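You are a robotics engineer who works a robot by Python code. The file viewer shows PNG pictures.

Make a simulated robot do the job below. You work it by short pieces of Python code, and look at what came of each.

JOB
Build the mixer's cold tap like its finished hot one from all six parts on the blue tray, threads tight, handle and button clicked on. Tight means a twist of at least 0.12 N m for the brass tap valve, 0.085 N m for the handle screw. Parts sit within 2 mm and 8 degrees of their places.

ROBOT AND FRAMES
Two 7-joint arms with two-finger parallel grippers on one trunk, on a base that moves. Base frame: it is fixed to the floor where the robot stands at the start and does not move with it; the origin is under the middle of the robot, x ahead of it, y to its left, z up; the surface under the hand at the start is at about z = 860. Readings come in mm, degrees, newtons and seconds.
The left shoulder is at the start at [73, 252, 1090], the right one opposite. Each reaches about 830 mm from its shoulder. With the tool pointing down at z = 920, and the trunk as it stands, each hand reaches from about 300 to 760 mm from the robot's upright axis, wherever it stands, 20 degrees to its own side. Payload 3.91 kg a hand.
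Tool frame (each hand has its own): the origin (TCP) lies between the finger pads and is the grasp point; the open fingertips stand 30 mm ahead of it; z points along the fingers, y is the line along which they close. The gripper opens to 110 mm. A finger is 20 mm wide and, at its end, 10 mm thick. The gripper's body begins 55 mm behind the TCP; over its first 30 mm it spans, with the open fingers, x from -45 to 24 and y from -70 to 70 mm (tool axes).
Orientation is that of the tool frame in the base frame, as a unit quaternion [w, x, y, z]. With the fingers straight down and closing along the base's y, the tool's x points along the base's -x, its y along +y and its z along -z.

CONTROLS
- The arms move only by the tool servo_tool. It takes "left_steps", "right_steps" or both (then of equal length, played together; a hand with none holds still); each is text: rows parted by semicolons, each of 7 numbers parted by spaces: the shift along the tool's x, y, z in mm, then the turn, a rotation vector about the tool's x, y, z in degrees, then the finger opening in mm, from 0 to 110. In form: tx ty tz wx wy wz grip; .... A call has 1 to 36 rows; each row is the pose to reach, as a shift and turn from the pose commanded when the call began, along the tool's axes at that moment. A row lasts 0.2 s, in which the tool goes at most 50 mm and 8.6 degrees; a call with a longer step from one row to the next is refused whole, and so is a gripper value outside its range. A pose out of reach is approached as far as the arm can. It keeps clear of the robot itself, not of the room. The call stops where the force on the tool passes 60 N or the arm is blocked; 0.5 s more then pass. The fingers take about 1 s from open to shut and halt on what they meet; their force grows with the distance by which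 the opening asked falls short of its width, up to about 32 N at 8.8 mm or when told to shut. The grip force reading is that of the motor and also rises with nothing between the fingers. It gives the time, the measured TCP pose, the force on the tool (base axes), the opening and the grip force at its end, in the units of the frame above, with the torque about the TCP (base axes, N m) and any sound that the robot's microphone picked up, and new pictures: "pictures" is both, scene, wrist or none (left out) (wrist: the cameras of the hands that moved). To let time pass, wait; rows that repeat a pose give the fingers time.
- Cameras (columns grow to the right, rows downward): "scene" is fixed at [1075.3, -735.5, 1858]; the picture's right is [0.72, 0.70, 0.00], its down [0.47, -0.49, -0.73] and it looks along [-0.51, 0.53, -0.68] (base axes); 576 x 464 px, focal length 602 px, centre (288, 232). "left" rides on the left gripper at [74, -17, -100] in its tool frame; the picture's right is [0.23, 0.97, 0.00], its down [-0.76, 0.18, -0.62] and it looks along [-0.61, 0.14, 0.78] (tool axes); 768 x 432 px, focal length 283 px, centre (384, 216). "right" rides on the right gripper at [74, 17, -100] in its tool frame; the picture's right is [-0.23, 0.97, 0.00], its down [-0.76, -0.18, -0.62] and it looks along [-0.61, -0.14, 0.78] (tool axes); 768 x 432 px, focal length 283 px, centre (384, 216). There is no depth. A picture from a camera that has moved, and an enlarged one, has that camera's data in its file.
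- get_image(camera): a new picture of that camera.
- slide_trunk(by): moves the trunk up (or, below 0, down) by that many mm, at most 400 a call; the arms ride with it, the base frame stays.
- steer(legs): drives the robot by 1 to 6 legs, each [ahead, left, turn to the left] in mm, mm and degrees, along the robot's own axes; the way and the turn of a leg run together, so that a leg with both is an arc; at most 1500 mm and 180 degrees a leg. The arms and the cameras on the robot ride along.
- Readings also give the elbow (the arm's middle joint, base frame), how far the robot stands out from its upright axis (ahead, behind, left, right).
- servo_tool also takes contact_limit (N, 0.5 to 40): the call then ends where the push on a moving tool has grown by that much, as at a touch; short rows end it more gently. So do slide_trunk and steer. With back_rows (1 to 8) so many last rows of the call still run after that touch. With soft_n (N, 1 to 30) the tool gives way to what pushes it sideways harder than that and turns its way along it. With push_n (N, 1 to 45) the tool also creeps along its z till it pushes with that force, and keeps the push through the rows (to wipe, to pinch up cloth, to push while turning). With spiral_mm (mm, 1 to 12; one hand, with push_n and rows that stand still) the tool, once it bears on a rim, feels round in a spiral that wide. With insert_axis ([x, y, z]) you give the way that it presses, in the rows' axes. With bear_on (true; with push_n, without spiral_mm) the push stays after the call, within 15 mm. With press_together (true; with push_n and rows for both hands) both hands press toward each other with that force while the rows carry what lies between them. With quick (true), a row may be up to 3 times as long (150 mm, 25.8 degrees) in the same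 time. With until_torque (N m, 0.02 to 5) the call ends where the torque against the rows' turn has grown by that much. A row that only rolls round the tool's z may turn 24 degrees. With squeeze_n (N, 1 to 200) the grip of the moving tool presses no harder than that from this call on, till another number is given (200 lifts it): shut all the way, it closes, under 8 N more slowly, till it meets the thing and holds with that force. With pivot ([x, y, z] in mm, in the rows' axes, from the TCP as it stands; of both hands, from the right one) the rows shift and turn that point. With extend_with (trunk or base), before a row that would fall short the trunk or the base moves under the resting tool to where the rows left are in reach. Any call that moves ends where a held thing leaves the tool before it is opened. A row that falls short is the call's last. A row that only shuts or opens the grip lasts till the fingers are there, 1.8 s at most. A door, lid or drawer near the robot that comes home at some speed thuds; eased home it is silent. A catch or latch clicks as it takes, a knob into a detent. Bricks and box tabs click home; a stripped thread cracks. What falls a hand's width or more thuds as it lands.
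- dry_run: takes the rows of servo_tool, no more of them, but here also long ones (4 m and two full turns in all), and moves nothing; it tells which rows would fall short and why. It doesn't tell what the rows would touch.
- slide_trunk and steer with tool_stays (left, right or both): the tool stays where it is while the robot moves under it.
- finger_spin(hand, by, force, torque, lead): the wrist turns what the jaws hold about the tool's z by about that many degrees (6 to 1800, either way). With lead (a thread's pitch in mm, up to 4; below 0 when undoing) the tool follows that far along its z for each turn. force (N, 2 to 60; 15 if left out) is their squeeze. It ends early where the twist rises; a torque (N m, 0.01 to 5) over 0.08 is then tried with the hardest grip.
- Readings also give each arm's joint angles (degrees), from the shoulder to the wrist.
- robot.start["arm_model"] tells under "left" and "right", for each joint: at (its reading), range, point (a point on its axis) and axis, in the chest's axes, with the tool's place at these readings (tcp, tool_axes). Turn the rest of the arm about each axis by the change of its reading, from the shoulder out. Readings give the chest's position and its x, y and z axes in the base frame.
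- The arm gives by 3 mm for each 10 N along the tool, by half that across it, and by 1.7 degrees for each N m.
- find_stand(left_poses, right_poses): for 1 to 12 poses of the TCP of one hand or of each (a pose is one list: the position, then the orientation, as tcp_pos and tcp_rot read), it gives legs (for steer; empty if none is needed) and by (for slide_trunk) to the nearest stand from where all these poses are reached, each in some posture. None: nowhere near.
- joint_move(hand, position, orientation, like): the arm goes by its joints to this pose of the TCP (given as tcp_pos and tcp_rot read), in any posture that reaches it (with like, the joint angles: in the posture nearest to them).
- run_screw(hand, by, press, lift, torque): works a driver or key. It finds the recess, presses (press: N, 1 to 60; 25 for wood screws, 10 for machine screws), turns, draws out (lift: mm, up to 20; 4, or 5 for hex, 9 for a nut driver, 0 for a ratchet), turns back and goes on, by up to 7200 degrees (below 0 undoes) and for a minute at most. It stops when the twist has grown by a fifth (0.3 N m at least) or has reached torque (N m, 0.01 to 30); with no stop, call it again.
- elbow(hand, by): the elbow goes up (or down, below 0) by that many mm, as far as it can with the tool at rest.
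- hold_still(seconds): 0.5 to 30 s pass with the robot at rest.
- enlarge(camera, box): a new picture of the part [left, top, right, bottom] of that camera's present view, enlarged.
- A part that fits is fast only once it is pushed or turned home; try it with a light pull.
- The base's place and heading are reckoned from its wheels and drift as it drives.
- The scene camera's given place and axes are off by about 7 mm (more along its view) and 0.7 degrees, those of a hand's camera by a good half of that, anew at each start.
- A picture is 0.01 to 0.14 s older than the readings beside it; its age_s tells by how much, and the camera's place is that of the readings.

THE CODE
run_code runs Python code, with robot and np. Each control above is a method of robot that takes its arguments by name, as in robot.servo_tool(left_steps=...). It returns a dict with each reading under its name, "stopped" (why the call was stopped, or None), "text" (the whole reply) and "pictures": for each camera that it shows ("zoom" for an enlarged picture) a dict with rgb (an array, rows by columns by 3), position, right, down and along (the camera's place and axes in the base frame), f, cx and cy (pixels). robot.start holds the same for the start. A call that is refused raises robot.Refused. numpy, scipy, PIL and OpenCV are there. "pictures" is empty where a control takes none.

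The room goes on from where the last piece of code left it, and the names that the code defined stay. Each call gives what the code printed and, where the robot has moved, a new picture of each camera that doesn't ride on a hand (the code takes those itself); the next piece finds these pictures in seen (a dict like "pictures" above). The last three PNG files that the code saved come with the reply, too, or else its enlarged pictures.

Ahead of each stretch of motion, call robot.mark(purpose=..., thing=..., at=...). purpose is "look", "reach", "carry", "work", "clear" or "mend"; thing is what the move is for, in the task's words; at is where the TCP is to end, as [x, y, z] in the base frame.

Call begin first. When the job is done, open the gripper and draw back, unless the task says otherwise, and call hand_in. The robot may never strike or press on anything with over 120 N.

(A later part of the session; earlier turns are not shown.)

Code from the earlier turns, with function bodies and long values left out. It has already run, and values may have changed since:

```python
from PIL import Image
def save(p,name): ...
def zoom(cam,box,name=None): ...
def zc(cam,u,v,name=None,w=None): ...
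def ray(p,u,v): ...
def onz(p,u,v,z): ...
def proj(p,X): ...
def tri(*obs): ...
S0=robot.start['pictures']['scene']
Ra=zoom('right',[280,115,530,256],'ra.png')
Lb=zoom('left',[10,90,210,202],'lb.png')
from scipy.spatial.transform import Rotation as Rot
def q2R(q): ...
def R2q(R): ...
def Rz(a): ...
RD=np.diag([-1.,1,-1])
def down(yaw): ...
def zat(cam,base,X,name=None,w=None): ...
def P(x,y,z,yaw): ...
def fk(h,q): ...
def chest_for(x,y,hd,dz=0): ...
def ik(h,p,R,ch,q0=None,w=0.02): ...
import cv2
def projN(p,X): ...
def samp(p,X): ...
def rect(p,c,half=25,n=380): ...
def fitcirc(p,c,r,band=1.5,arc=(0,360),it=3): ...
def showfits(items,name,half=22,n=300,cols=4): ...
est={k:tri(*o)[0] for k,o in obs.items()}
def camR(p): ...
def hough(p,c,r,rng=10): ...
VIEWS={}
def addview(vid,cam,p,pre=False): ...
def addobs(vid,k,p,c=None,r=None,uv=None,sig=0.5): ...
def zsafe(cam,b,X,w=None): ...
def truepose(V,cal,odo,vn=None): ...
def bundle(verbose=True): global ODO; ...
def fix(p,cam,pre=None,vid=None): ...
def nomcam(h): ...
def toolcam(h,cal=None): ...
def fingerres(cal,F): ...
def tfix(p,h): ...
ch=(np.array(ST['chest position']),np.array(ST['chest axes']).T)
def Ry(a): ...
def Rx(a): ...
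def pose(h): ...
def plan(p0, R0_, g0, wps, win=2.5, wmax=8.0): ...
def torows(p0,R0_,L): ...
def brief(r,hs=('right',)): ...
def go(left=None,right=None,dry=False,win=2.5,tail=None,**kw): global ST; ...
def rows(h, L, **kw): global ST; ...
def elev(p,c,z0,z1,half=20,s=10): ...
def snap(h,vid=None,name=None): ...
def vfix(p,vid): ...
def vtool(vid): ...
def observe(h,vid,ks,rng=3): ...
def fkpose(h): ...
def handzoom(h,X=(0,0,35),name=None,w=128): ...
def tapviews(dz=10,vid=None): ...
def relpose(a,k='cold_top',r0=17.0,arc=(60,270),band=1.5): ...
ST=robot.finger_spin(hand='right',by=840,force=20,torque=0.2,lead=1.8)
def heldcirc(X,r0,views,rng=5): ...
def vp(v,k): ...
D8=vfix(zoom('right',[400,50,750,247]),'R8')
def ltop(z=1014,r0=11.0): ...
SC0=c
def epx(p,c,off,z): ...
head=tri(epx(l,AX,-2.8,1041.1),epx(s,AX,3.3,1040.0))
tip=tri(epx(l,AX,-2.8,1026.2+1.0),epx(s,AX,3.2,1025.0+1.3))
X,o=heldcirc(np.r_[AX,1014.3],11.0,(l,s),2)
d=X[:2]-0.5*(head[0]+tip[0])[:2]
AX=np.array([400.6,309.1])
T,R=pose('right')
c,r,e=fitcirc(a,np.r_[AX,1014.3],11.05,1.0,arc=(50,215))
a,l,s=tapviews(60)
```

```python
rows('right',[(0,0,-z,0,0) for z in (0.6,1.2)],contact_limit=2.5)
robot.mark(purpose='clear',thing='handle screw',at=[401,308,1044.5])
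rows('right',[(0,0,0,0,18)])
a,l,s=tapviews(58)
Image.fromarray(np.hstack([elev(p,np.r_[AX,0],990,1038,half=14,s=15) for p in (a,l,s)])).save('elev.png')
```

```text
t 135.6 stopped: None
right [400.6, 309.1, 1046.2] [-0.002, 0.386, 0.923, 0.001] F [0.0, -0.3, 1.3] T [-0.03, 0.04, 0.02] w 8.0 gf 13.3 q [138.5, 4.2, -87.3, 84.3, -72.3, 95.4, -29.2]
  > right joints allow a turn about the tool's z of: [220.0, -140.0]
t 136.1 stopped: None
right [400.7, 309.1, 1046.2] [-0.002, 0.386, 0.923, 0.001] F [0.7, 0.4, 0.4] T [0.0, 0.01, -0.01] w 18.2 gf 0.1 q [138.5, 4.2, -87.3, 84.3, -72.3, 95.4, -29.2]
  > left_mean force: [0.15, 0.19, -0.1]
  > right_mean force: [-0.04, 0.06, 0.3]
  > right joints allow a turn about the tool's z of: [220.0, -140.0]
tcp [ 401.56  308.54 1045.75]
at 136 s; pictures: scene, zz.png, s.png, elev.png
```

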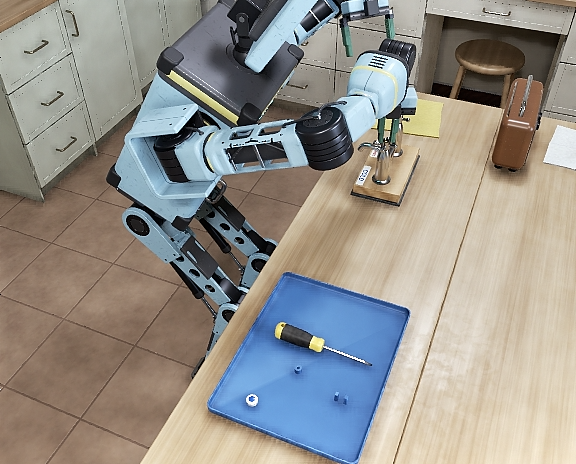

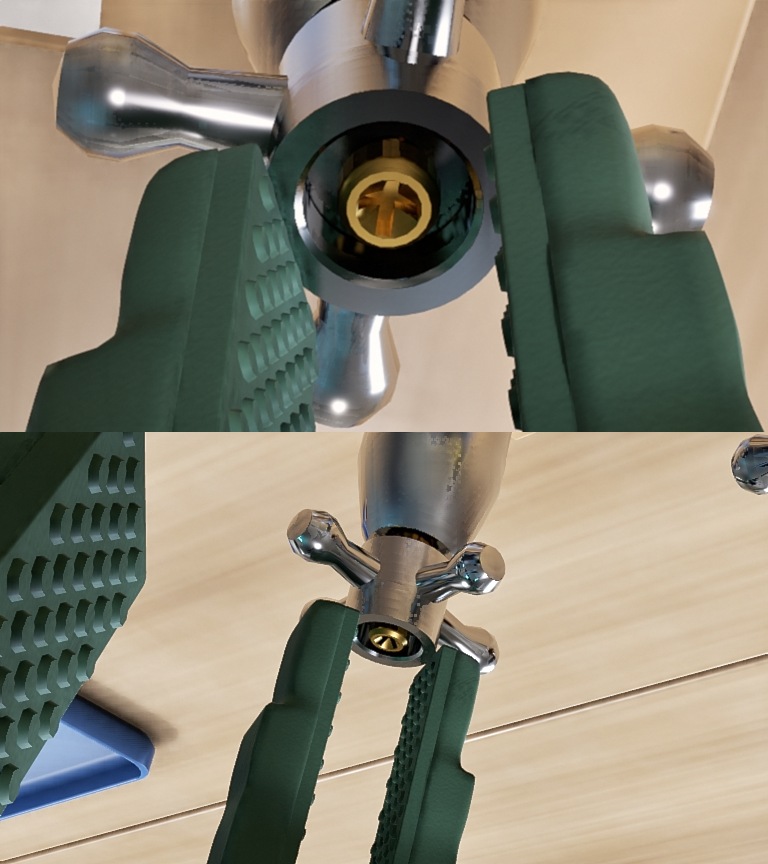

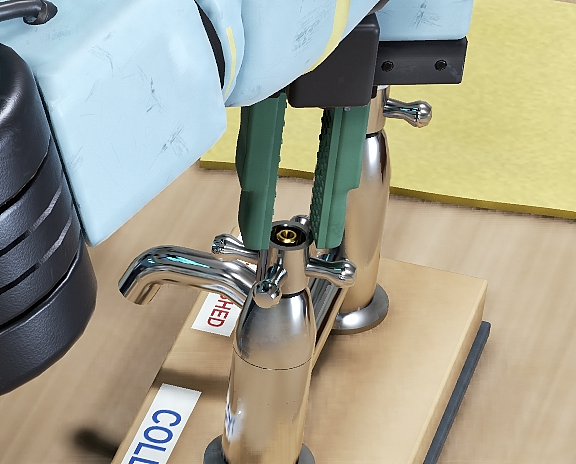

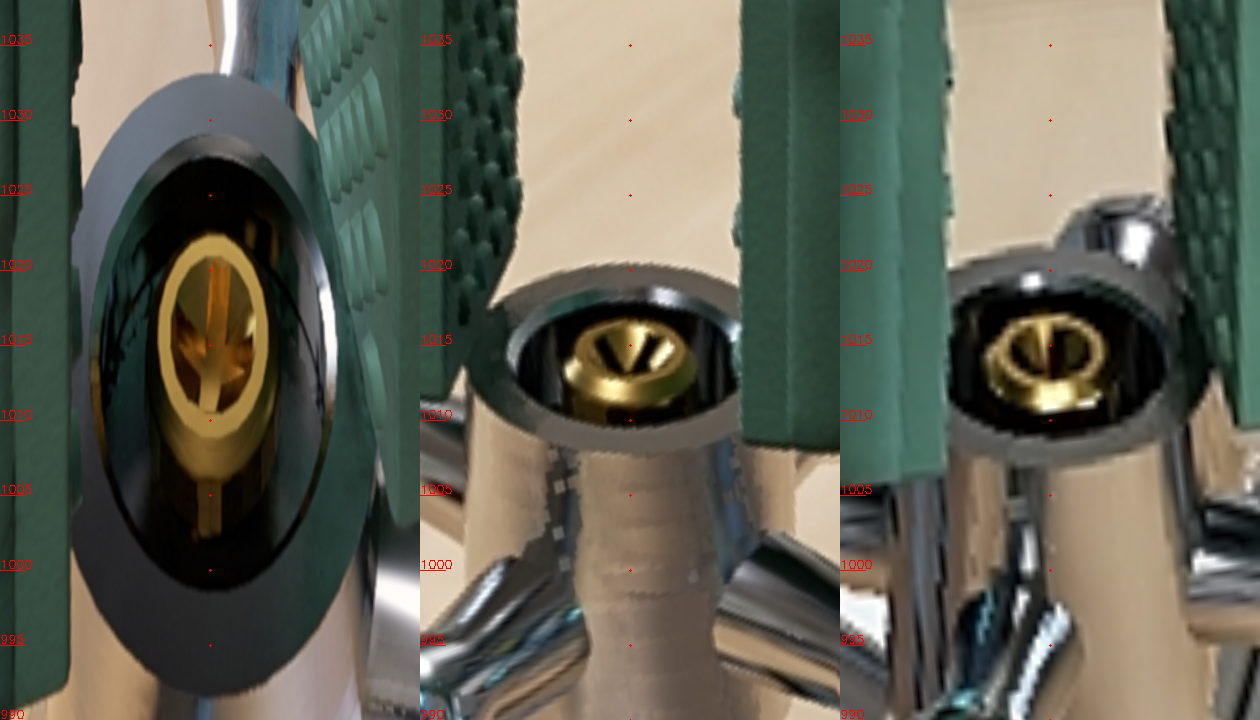

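```python
SCREWPIC=a
def axview(p,A,B,t0=-15,t1=225,half=24,s=5.5):
    A=np.array(A,float);B=np.array(B,float); u=(B-A)/np.linalg.norm(B-A); e=np.cross(u,(A+B)/2-p['position']); e/=np.linalg.norm(e)
    t=t0+(np.arange(int((t1-t0)*s))+.5)/s; w=half-(np.arange(int(2*half*s))+.5)/s
    im=np.ascontiguousarray(samp(p,A+u*t[None,:,None]+e*w[:,None,None]).clip(0,255).astype(np.uint8))
    for tt in range(int(np.ceil(t0/10)*10),int(t1),10):
        x=int((tt-t0)*s); cv2.putText(im,str(tt),(x-8,12),0,0.35,(255,0,0),1)
        for ww in (-20,-10,0,10,20): cv2.circle(im,(x,int((half-ww)*s)),1,(255,0,0),-1)
    return im
def apx(p,A,B,t,w):
    A=np.array(A,float);B=np.array(B,float); u=(B-A)/np.linalg.norm(B-A); e=np.cross(u,(A+B)/2-p['position']); e/=np.linalg.norm(e)
    return (p,*proj(p,A+u*t+e*w))
DS=vfix(zoom('scene',[265,300,385,397]),'S')
print(est['driver_tip'],est['driver_hole'])
DB=est['driver_tip'].copy(); hc=np.array([541.2,-207.5,880.5]); u=(DB-hc)/np.linalg.norm(DB-hc); DA=hc-15*u
Image.fromarray(np.vstack([axview(p,DA,DB) for p in (DS,vfix(Ra,'R0'),vfix(D8,'R8'),vfix(Lb,'L0'))])).save('drv.png'); print(DA,u)
Image.fromarray(rect(a,np.r_[AX,1014.7],6,400)).save('cross.png')
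```

```text
[ 721.8  -145.11  868.23] [ 542.21 -207.28  894.35]
[ 527.05 -212.39  881.46] [ 0.94  0.33 -0.06]
at 136 s; pictures: drv.png, cross.png
```

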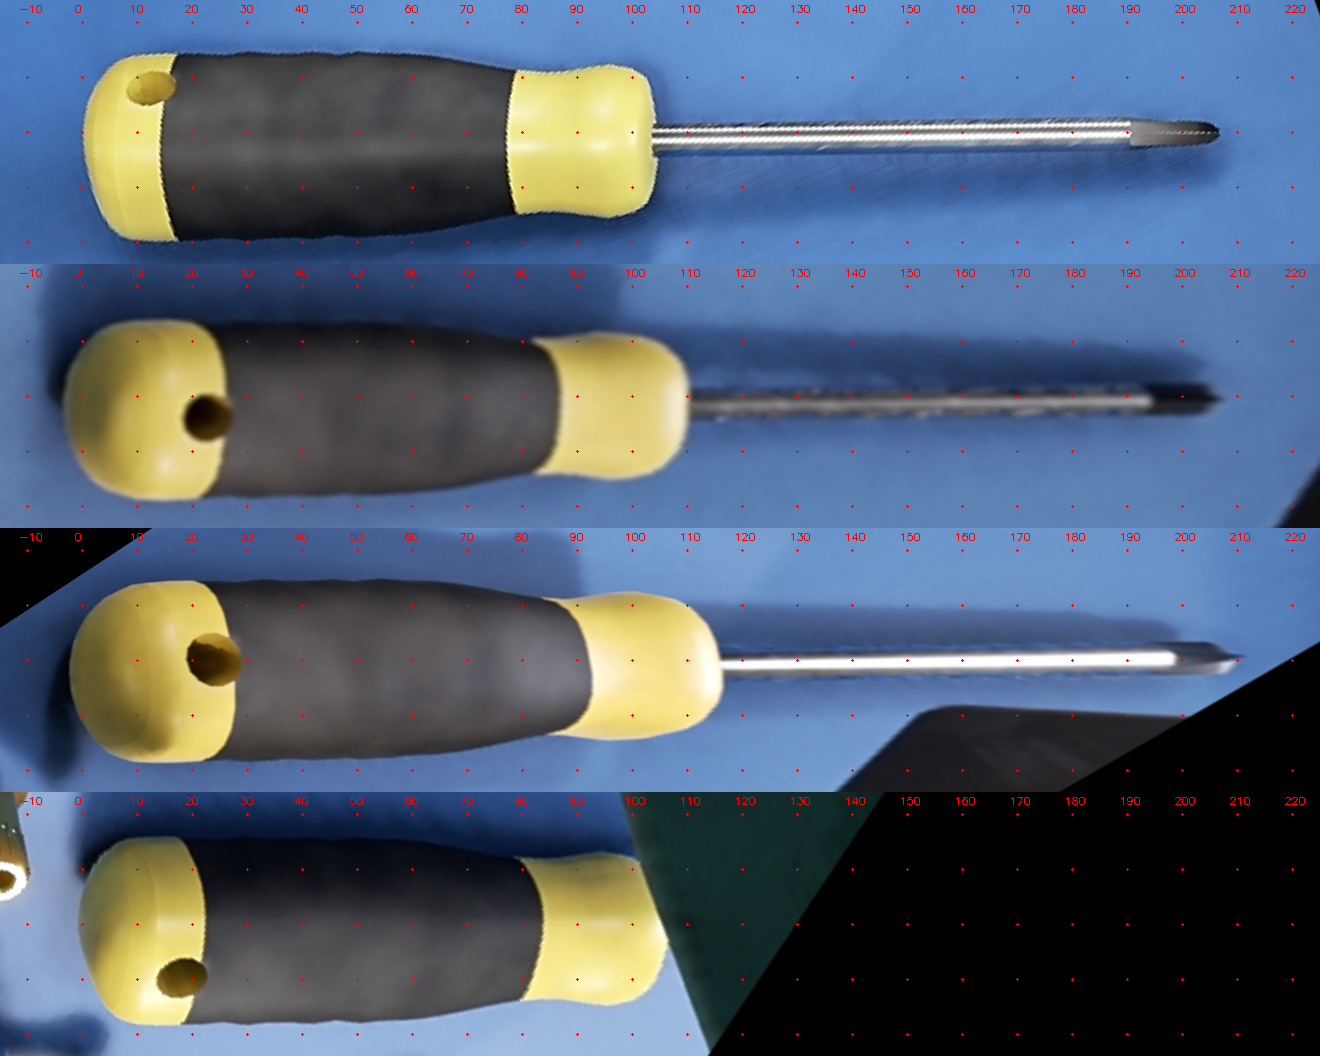

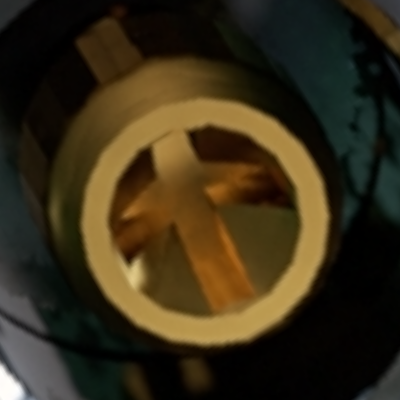

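```python
DV=(DS,vfix(Ra,'R0'),vfix(D8,'R8'),vfix(Lb,'L0'))
def axfix(views,A,B,t,ws):
    u=(B-A)/np.linalg.norm(B-A); E=[u]; 
    for p in views:
        e=np.cross(u,(A+B)/2-p['position']); E.append(e/np.linalg.norm(e))
    x,res,_,_=np.linalg.lstsq(np.array(E),np.r_[0,ws],rcond=None); return A+u*t+x,res
p40,r1=axfix(DV,DA,DB,40,[-2.4,-2.3,-1.7,-1.1]); p95,r2=axfix(DV,DA,DB,95,[-1.6,-1.7,-1.1,-0.9]); p206,r3=axfix(DV[:3],DA,DB,206.5,[0,-0.5,0.5])
print(p40,r1,p95,r2,p206,r3)
DU=(p206-p40)/np.linalg.norm(p206-p40); D0=p40-40*DU; dyaw=np.degrees(np.arctan2(DU[1],DU[0])); dpit=np.degrees(np.arcsin(-DU[2])); print(dyaw,dpit,D0+95*DU)
RG=Rz(dyaw)@Ry(dpit)@RD; PG=D0+85*DU-20.5*RG[:,2]; print(PG,RG[:,0])
def handover(phi,tilt,X85):
    Rr=Rz(phi)@Ry(tilt)@RD; u=-Rr[:,0]; Pr=np.array(X85)-20.5*Rr[:,2]
    Rl=Rz(phi)@Ry(tilt-90)@RD; Pl=np.array(X85)-53*u
    return Pr,Rr,Pl,Rl,u
qL=ST['left_joint angles']; qR=[120,85,-87,97,-90,92,-99]
for phi,tilt,X in [(-66,45,(430,130,1070)),(-50,45,(430,130,1070)),(-55,35,(440,120,1060))]:
    Pr,Rr,Pl,Rl,u=handover(phi,tilt,X)
    for h,p,R,q0 in (('right',Pr,Rr,qR),('left',Pl,Rl,qL),('left',Pl-75*u,Rl,qL)):
        q,e=ik(h,p,R,ch,q0); print(phi,tilt,h,p,q.round(0),round(e,1),ch[0]+ch[1]@fk(h,q)[2][3])
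for yaw in (-55,-20):
    for z in (1190,1215):
        q,e=ik('left',[400.6,309,z],down(yaw),ch,qL); print(yaw,z,q.round(0),round(e,1))
```

```text
[ 565.46 -201.47  878.2 ] [0.41] [ 617.15 -182.9   875.07] [0.31] [ 721.86 -145.11  868.55] [0.46]
19.816972528891558 3.324830086276622 [ 617.12 -182.85  875.01]
[ 608.85 -185.83  896.06] [-0.94 -0.34  0.06]
-66 45 right [ 435.9   116.76 1084.5 ] [117.  57. -61. 121. -60.  72. -23.] 0.0 [ 460.79 -285.08 1090.34]
-66 45 left [ 414.76  164.24 1107.48] [134.  21. -78. 107. 108. -57.  -1.] 0.0 [ 207.27  545.29 1169.99]
-66 45 left [ 393.19  212.68 1160.51] [132.  27. -67. 107. 112. -68.  -3.] 0.0 [ 185.99  569.7  1164.11]
-50 45 right [ 439.32  118.9  1084.5 ] [120.  53. -66. 112. -50.  78. -42.] 0.0 [ 471.2  -263.55 1099.73]
-50 45 left [ 405.91  158.71 1107.48] [136.  21. -78. 115.  92. -58.  27.] 0.0 [ 205.87  542.14 1181.51]
-50 45 left [ 371.82  199.33 1160.51] [136.  27. -67. 117. 100. -67.  24.] 0.0 [ 178.56  569.58 1183.64]
-55 35 right [ 446.74  110.37 1076.79] [125.  53. -69. 114. -57.  82. -34.] 0.0 [ 470.67 -262.38 1116.45]
-55 35 left [ 415.1   155.56 1090.4 ] [122.  22. -71. 117.  82. -54.  21.] 0.0 [ 211.95  554.51 1106.68]
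-55 35 left [ 379.86  205.89 1133.42] [123.  31. -62. 122.  92. -60.  18.] 0.0 [ 175.85  589.12 1113.23]
-55 1190 [ 155.   16.  -87.   81.  122. -107.   -9.] 0.0
-55 1215 [ 156.   14.  -84.   76.  121. -111.  -10.] 0.0
-20 1190 [ 153.   16.  -84.   81.  120. -108.   27.] 0.0
-20 1215 [ 157.   14.  -87.   76.  123. -109.   24.] 0.0
at 136 s; pictures: none, as the robot has not moved
```

```python
robot.mark(purpose='reach',thing='screwdriver',at=PG.round(1).tolist())
go(right=[([401,308.6,1070],down(-45),20,18),([418,250,1072],down(-40),26,42),(PG+[0,6,90],RG,48,47),(PG+[0,0,20],RG,48,22)])
b=snap('right','R12','r.png'); a=vfix(zoom('right',[170,0,600,242]),'R12'); s=vfix(zoom('scene',[265,300,385,397]),'S')
Image.fromarray(np.vstack([axview(p,D0,D0+206.5*DU) for p in (a,s)])).save('drv.png'); print(pose('right')[0]-PG)
```

```text
t 140.3 stopped: None
right [608.7, -184.2, 915.9] [-0.029, -0.172, 0.985, -0.006] F [1.2, 0.0, -0.1] T [-0.01, -0.02, 0.01] w 46.5 gf 0.0 q [119.3, 78.6, -86.4, 100.8, -88.4, 95.6, -153.5]
  > right joints allow a turn about the tool's z of: [320.0, -10.0]
[ 0.31  1.4  18.6 ]
at 140 s; pictures: scene, r.png, drv.png
```

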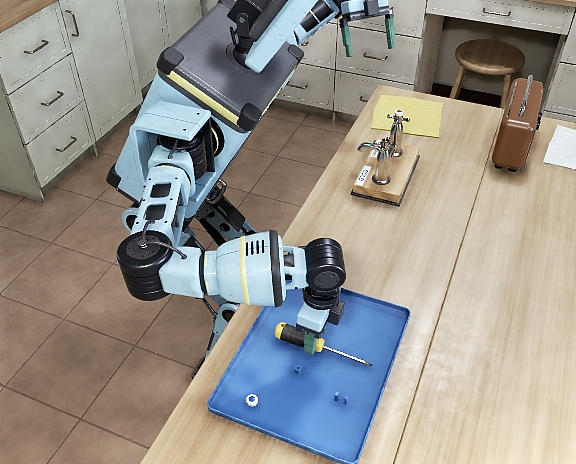

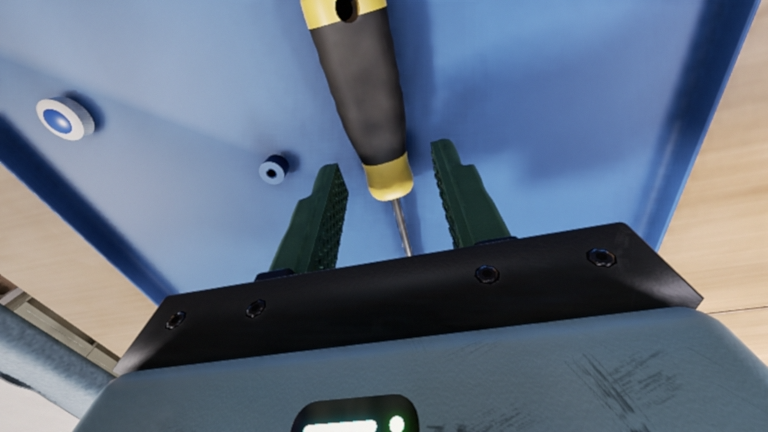

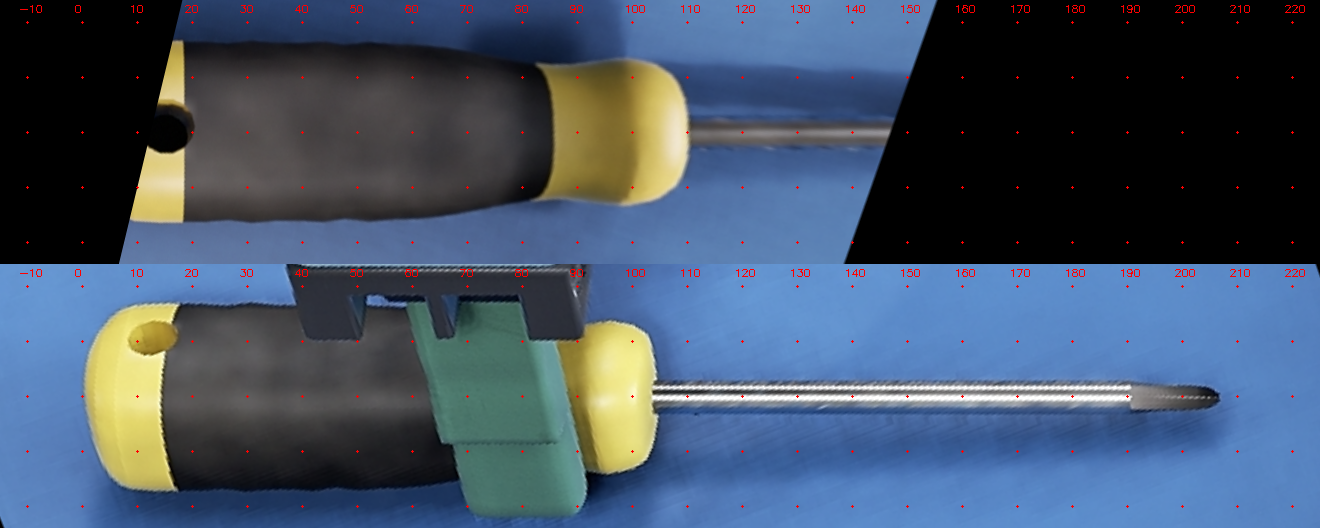

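```python
PG=D0+88*DU-20.5*RG[:,2]
go(right=[(PG,RG,40,11)],win=1.5,tail=[0,0],squeeze_n=200)
b=snap('right','R13'); a=vfix(zoom('right',[170,0,600,242]),'R13'); s=vfix(zoom('scene',[265,300,385,397]),'S')
Image.fromarray(np.vstack([axview(p,D0,D0+206.5*DU) for p in (a,s)])).save('drv.png'); T,R=pose('right'); print(T-PG)
D0r=R.T@(D0-T); DUr=R.T@DU; print(D0r,DUr); PICK=(T.copy(),R.copy()); A13=a
```

```text
t 142.0 stopped: None
right [609.5, -185.3, 896.9] [-0.03, -0.173, 0.984, -0.006] F [-0.5, -0.9, 2.7] T [0.0, 0.03, 0.02] w 26.6 gf 32.1 q [117.2, 78.4, -87.0, 100.4, -89.3, 93.1, -153.9]
  > left_mean force: [-0.29, 0.63, -0.19]
  > right_mean force: [0.07, -0.62, 1.66]
  > right joints allow a turn about the tool's z of: [320.0, -10.0]
[-1.48 -0.8   0.86]
[86.22  0.38 21.55] [-1. -0. -0.]
at 142 s; pictures: scene, drv.png
```

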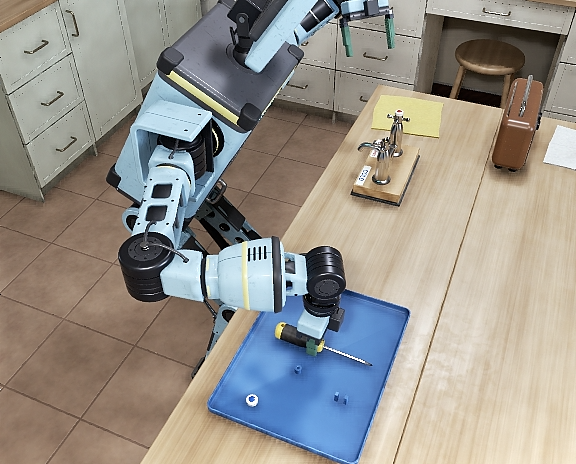

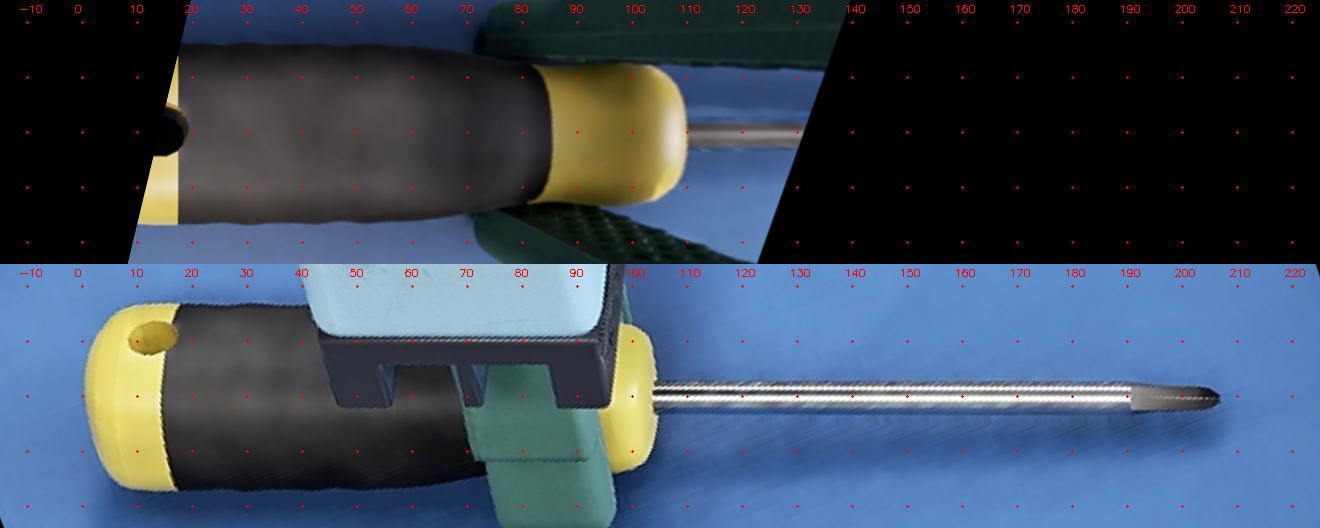

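```python
D0r=np.array([86.2,0.1,21.5]); DUr=np.array([-1,0,DUr[2]]); print(DUr[2])
Pr,Rr,Pl,Rl,u=handover(-50,45,(430,130,1070))
B0=Pr+Rr@D0r
WR=[(T+[0,0,50],R,0,20),(Pr,Rr,0,36)]; WL=[(B0-110*u,Rl,60,22),(B0-42*u,Rl,54,20)]
go(left=WL,right=WR,dry=True)
go(left=WL+[(B0+32*u,Rl,54,20)],right=WR,dry=True)
```

```text
-0.003345175731811673
18 rows every row is in reach
22 rows every row is in reach
at 142 s; pictures: scene
```

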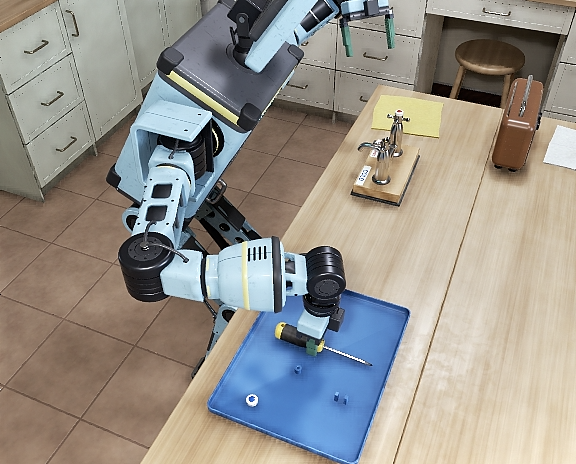

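```python
robot.mark(purpose='carry',thing='screwdriver',at=Pr.round(1).tolist())
go(left=WL,right=WR)
def drvviews(h='right',name='drv.png'):
    T,R=pose(h); A=T+R@(D0r if h=='right' else D0l); B=A+206.5*R@(DUr if h=='right' else DUl); V=[]
    for cam in ('right','left','scene'):
        if cam=='scene': b=vfix(S0,'S'); vid='S'
        else: vid='tmp'; b=vfix(snap(cam,vid),vid)
        H,W=b['rgb'].shape[:2]; uv=projN(b,np.array([A+(B-A)*t for t in np.linspace(0,1,12)])); uv=np.clip(uv,0,[W,H if cam=='scene' else 270])
        c=(uv.min(0)+uv.max(0))/2; w=min(W,max(np.ptp(uv[:,0])*1.15+30,(np.ptp(uv[:,1])*1.15+30)*W/H,W/6)); hh=w*H/W
        V.append(vfix(zc(cam,np.clip(c[0],w/2,W-w/2),np.clip(c[1],hh/2,H-hh/2),w=w),vid)); VIEWS.pop('tmp',None)
    Image.fromarray(np.vstack([V[0]['rgb'],V[1]['rgb']])).save('zz.png')
    Image.fromarray(np.vstack([axview(p,A,B) for p in V])).save(name); return V,A,B
V,A,B=drvviews(); TL,RL=pose('left'); print(RL.T@(A-TL),RL.T@(B-TL))
```

```text
t 146.0 stopped: None
left [372.7, 200.2, 1161.3] [0.349, 0.391, 0.836, -0.163] F [0.1, 0.1, 0.3] T [0.0, -0.02, 0.04] w 55.6 gf 0.1 q [133.3, 26.7, -64.9, 117.8, 97.8, -69.1, 24.5]
right [441.4, 117.4, 1086.0] [-0.347, 0.389, 0.837, 0.166] F [0.5, 0.8, -0.9] T [0.02, -0.03, -0.01] w 26.6 gf 31.8 q [131.9, 55.4, -81.6, 112.6, -44.0, 72.0, -48.1]
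  > left joints allow a turn about the tool's z of: [190.0, -150.0]
  > right joints allow a turn about the tool's z of: [240.0, -140.0]
[-1.04 -0.7  43.14] [  0.33   0.42 249.63]
at 146 s; pictures: scene, zz.png, drv.png
```

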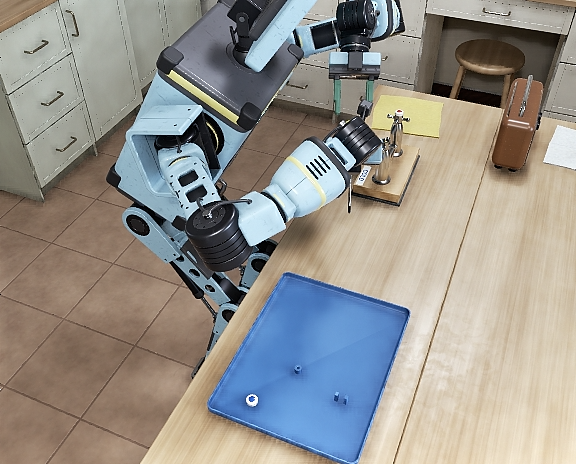

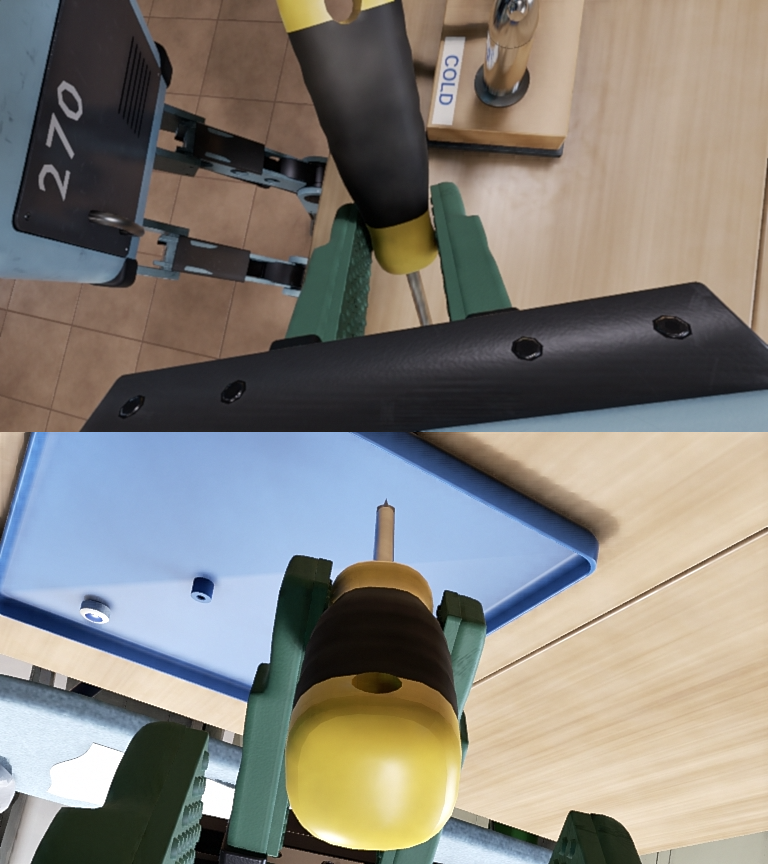

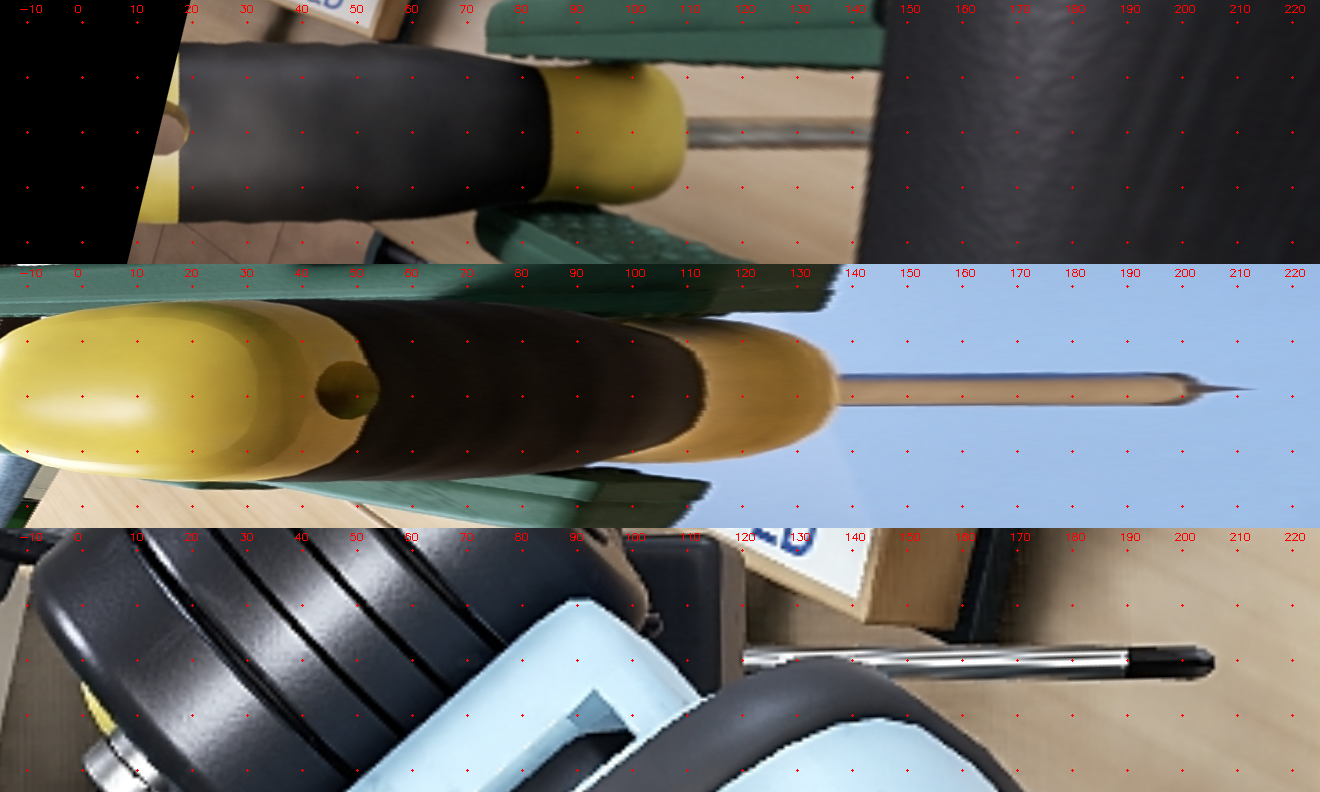

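```python
def align(R,zdir):
    zdir=zdir/np.linalg.norm(zdir); ax=np.cross(R[:,2],zdir); return Rot.from_rotvec(ax/np.linalg.norm(ax)*np.arcsin(np.linalg.norm(ax))).as_matrix()@R
A1=TL+RL@np.array([-2.0,-1.55,43.1]); B1=TL+RL@np.array([-0.2,-0.65,249.6]); u1=(B1-A1)/np.linalg.norm(B1-A1)
robot.mark(purpose='reach',thing='screwdriver',at=(A1+34*u1).round(1).tolist())
go(left=[(A1+34*u1,align(RL,u1),46,20)],win=2)
V,A,B=drvviews(); TL,RL=pose('left'); print(RL.T@(A-TL),RL.T@(B-TL))
# left pad corners as the right camera should see them
im=V[0]['rgb'].copy()
for sy in (-1,1):
    for sx in (-1,1):
        uu,vv=proj(V[0],TL+RL@np.array([sx*9.7,sy*(ST['left_width']/2+.8),30])); cv2.circle(im,(int(uu),int(vv)),2,(255,0,0),-1); print(sy,sx,round(uu,1),round(vv,1))
Image.fromarray(np.vstack([im,V[1]['rgb']])).save('zz.png')
```

```text
t 147.7 stopped: None
left [406.0, 155.8, 1107.2] [0.345, 0.387, 0.84, -0.159] F [0.4, 0.0, -0.3] T [0.04, 0.0, -0.04] w 46.9 gf 0.0 q [130.7, 19.0, -72.2, 114.9, 88.1, -64.4, 28.2]
  > left joints allow a turn about the tool's z of: [200.0, -140.0]
[  0.1    2.62 -34.39] [ -0.9    2.86 172.11]
-1 -1 310.6 202.7
-1 1 319.6 179.5
1 -1 450.4 170.6
1 1 443.7 149.9
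at 148 s; pictures: scene, drv.png, zz.png
```

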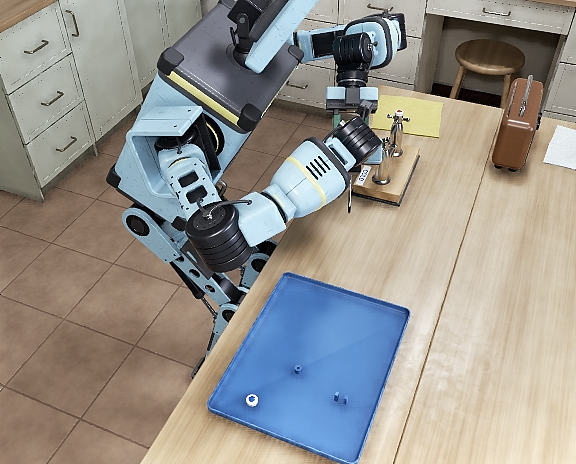

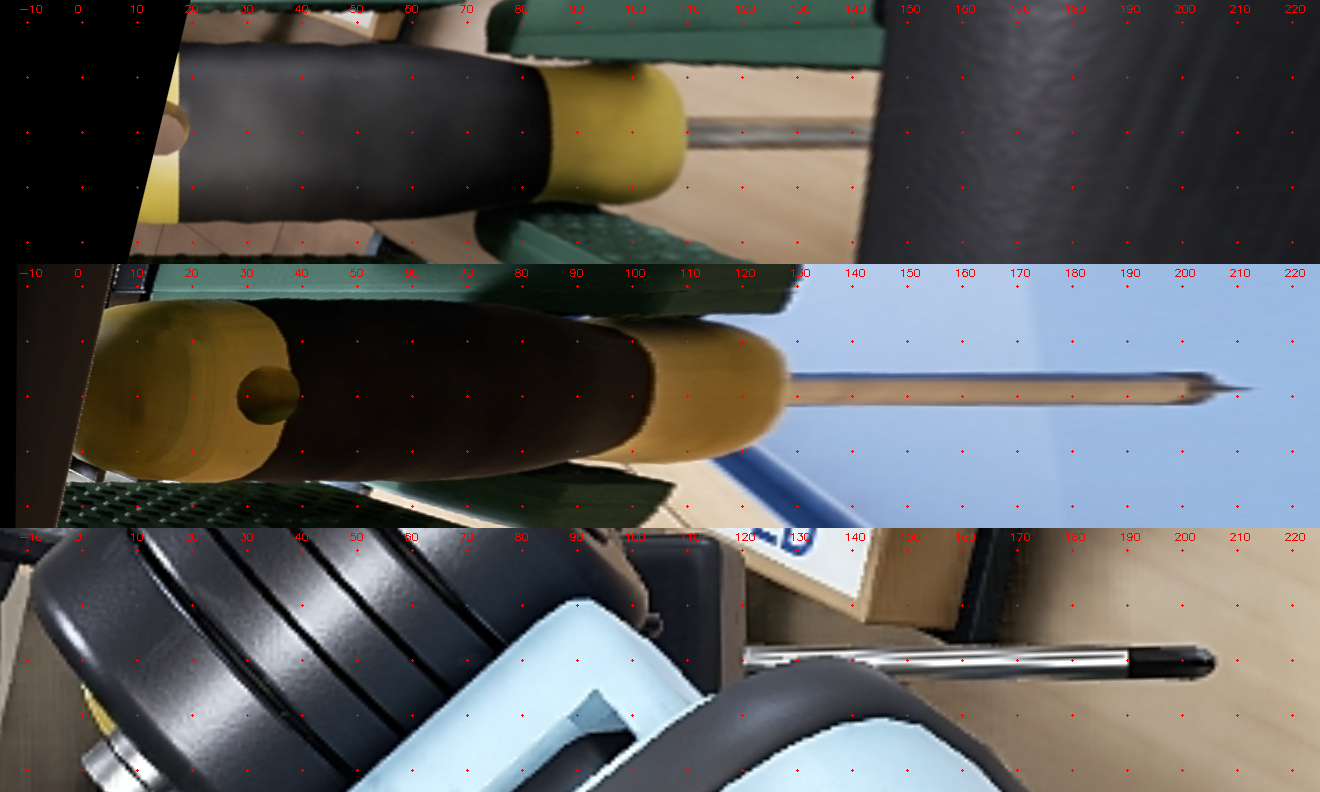

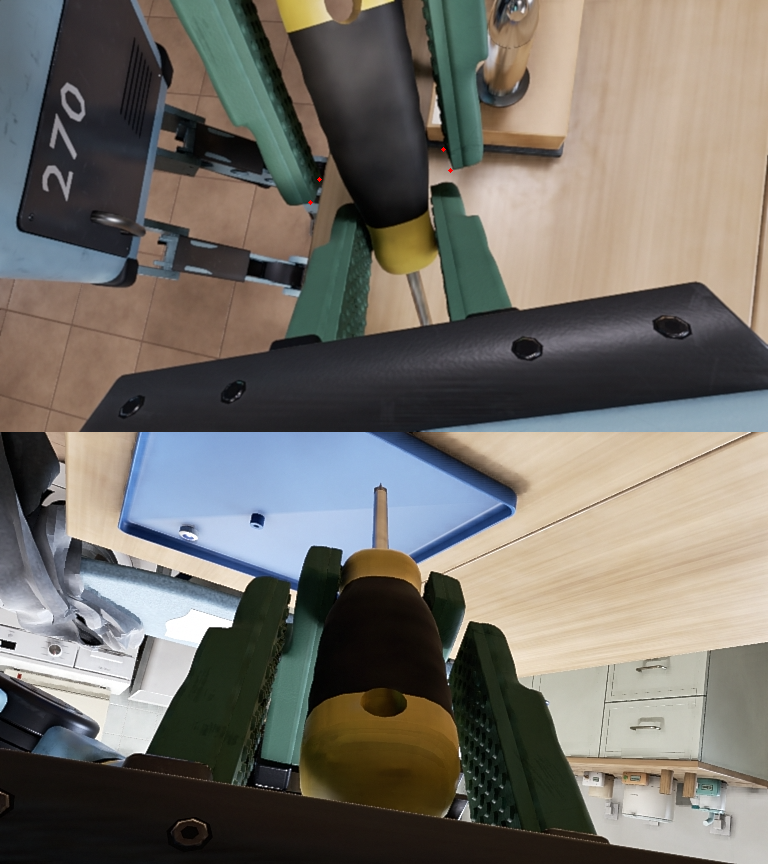

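```python
d=RL@np.array([-0.5,1.5,0])
rows('left',[(*d,0,42),(*d,0,0),(*d,0,0),(*d,0,0)],squeeze_n=200); brief(ST,['right'])
V,A,B=drvviews(); TL,RL=pose('left'); print(RL.T@(A-TL),RL.T@(B-TL))
HO=dict(right=pose('right'),left=pose('left'))
```

```text
t 148.7 stopped: None
left [407.8, 157.6, 1108.4] [0.344, 0.39, 0.839, -0.161] F [-1.4, -0.4, -0.3] T [0.01, 0.04, -0.01] w 32.8 gf 31.7 q [130.6, 19.0, -72.2, 114.6, 88.3, -64.5, 27.7]
  > left_mean force: [-0.6, -0.65, 0.13]
  > right_mean force: [1.33, 0.78, -0.33]
  > left joints allow a turn about the tool's z of: [200.0, -140.0]
t 148.7 stopped: None
right [441.6, 117.5, 1086.1] [-0.347, 0.39, 0.837, 0.166] F [0.4, 0.8, 0.1] T [0.0, 0.03, -0.07] w 26.6 gf 31.8 q [132.3, 55.4, -81.4, 112.4, -43.9, 72.2, -47.9]
  > left_mean force: [-0.6, -0.65, 0.13]
  > right_mean force: [1.33, 0.78, -0.33]
  > left joints allow a turn about the tool's z of: [200.0, -140.0]
[ -0.01   0.24 -33.34] [ -0.9    0.44 173.16]
at 149 s; pictures: scene, zz.png, drv.png
```

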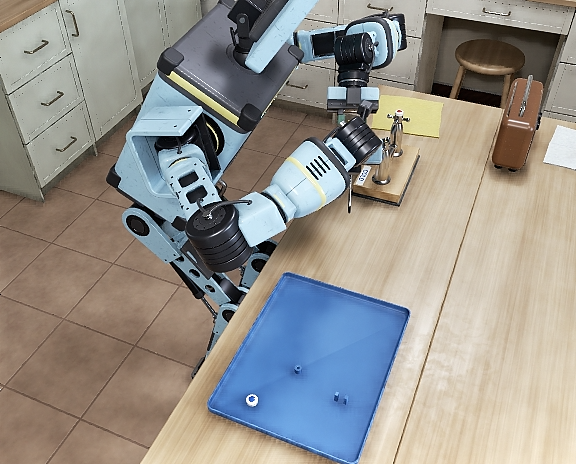

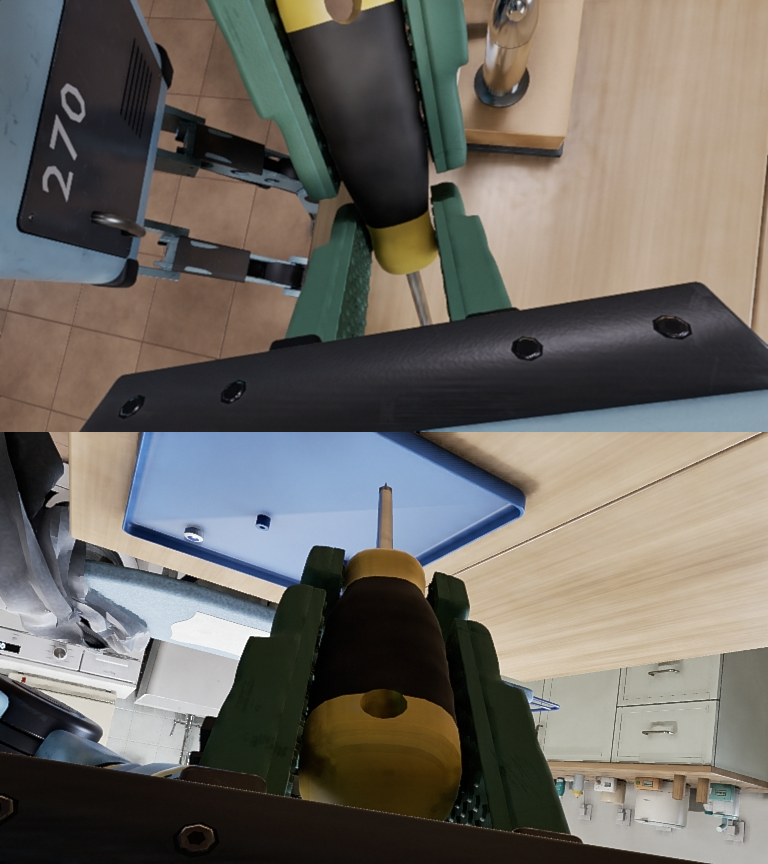

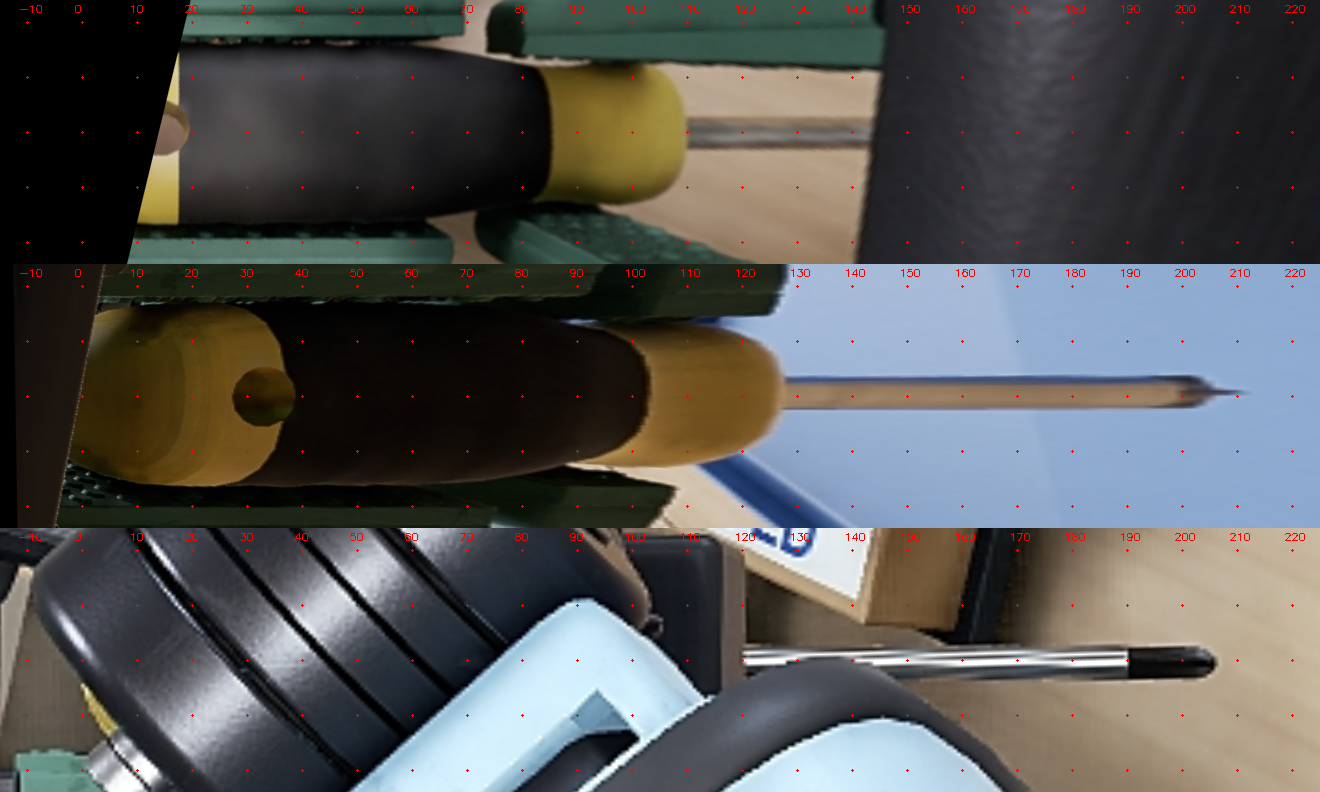

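```python
D0l=np.array([0,-0.2,-33.5]); DUl=np.array([-0.004,0,1.0])
robot.mark(purpose='clear',thing='screwdriver',at=[441,117,1086])
rows('right',[(0,0,0,0,60)])
TR_,RR_=pose('right'); TL,RL=pose('left')
WR=[(TR_-25*RR_[:,2]-20*RR_[:,0],Rz(-50)@Ry(56)@RD,60,10)]
WL=[(TL-70*RL[:,2]+10*RL[:,0],RL,0,22),([400.6,309.1,1222],down(-69),0,25),([400.6,309.1,1199],down(-69),0,12)]
go(left=WL,right=WR,dry=True)
print(np.array([p+R[:,2]*173 for p,R,g in plan(TL,RL,0,WL)]))
robot.mark(purpose='carry',thing='screwdriver',at=[400.6,309.1,1194])
go(left=WL,right=WR)
def views3(X,w=None):
    V=[]
    for cam in ('right','left'):
        b=vfix(snap(cam,'tmp'),'tmp'); p=zsafe(cam,b,X,w); V.append(vfix(p,'tmp') if p is not None else b); VIEWS.pop('tmp')
    V.append(vfix(zsafe('scene',vfix(S0,'S'),X),'S'))
    Image.fromarray(np.vstack([V[0]['rgb'],V[1]['rgb']])).save('zz.png'); save(V[2],'s.png'); return V
a,l,s=views3(np.r_[AX,1020])
Image.fromarray(np.hstack([elev(p,np.r_[AX,0],1000,1048,half=14,s=15) for p in (a,l,s)])).save('elev.png')
```

```text
t 149.5 stopped: None
right [441.6, 117.4, 1086.1] [-0.348, 0.39, 0.836, 0.166] F [0.3, -0.2, -0.9] T [0.04, 0.02, -0.01] w 59.4 gf 0.0 q [132.2, 55.4, -81.4, 112.4, -43.9, 72.2, -47.9]
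  > left_mean force: [-0.31, -0.24, 0.14]
  > right_mean force: [0.66, 0.41, -0.13]
  > right joints allow a turn about the tool's z of: [240.0, -140.0]
14 rows every row is in reach
[[ 484.31   67.89  987.12]
 [ 477.75   75.59  994.83]
 [ 467.38   87.77 1007.03]
 [ 456.68  102.03 1018.34]
 [ 447.03  121.88 1023.78]
 [ 438.26  148.67 1024.23]
 [ 429.74  179.6  1024.68]
 [ 421.32  212.3  1027.54]
 [ 413.24  246.48 1032.96]
 [ 406.12  279.92 1039.95]
 [ 401.97  301.52 1041.42]
 [ 400.6   309.09 1035.26]
 [ 400.6   309.1  1028.38]
 [ 400.6   309.1  1026.  ]]
t 152.6 stopped: None
left [400.6, 307.8, 1198.4] [0.001, 0.566, 0.825, 0.003] F [-0.8, -0.1, -0.4] T [-0.01, 0.01, -0.01] w 32.8 gf 32.0 q [151.6, 15.4, -80.7, 79.9, 118.1, -110.9, -20.6]
right [461.2, 94.1, 1088.8] [-0.423, 0.377, 0.8, 0.197] F [0.7, 0.1, -0.3] T [0.0, 0.03, -0.01] w 59.4 gf 0.0 q [125.8, 60.6, -78.4, 109.2, -35.9, 72.2, -57.1]
  > left joints allow a turn about the tool's z of: [150.0, -200.0]
  > right joints allow a turn about the tool's z of: [250.0, -140.0]
at 153 s; pictures: scene, zz.png, s.png, elev.png
```

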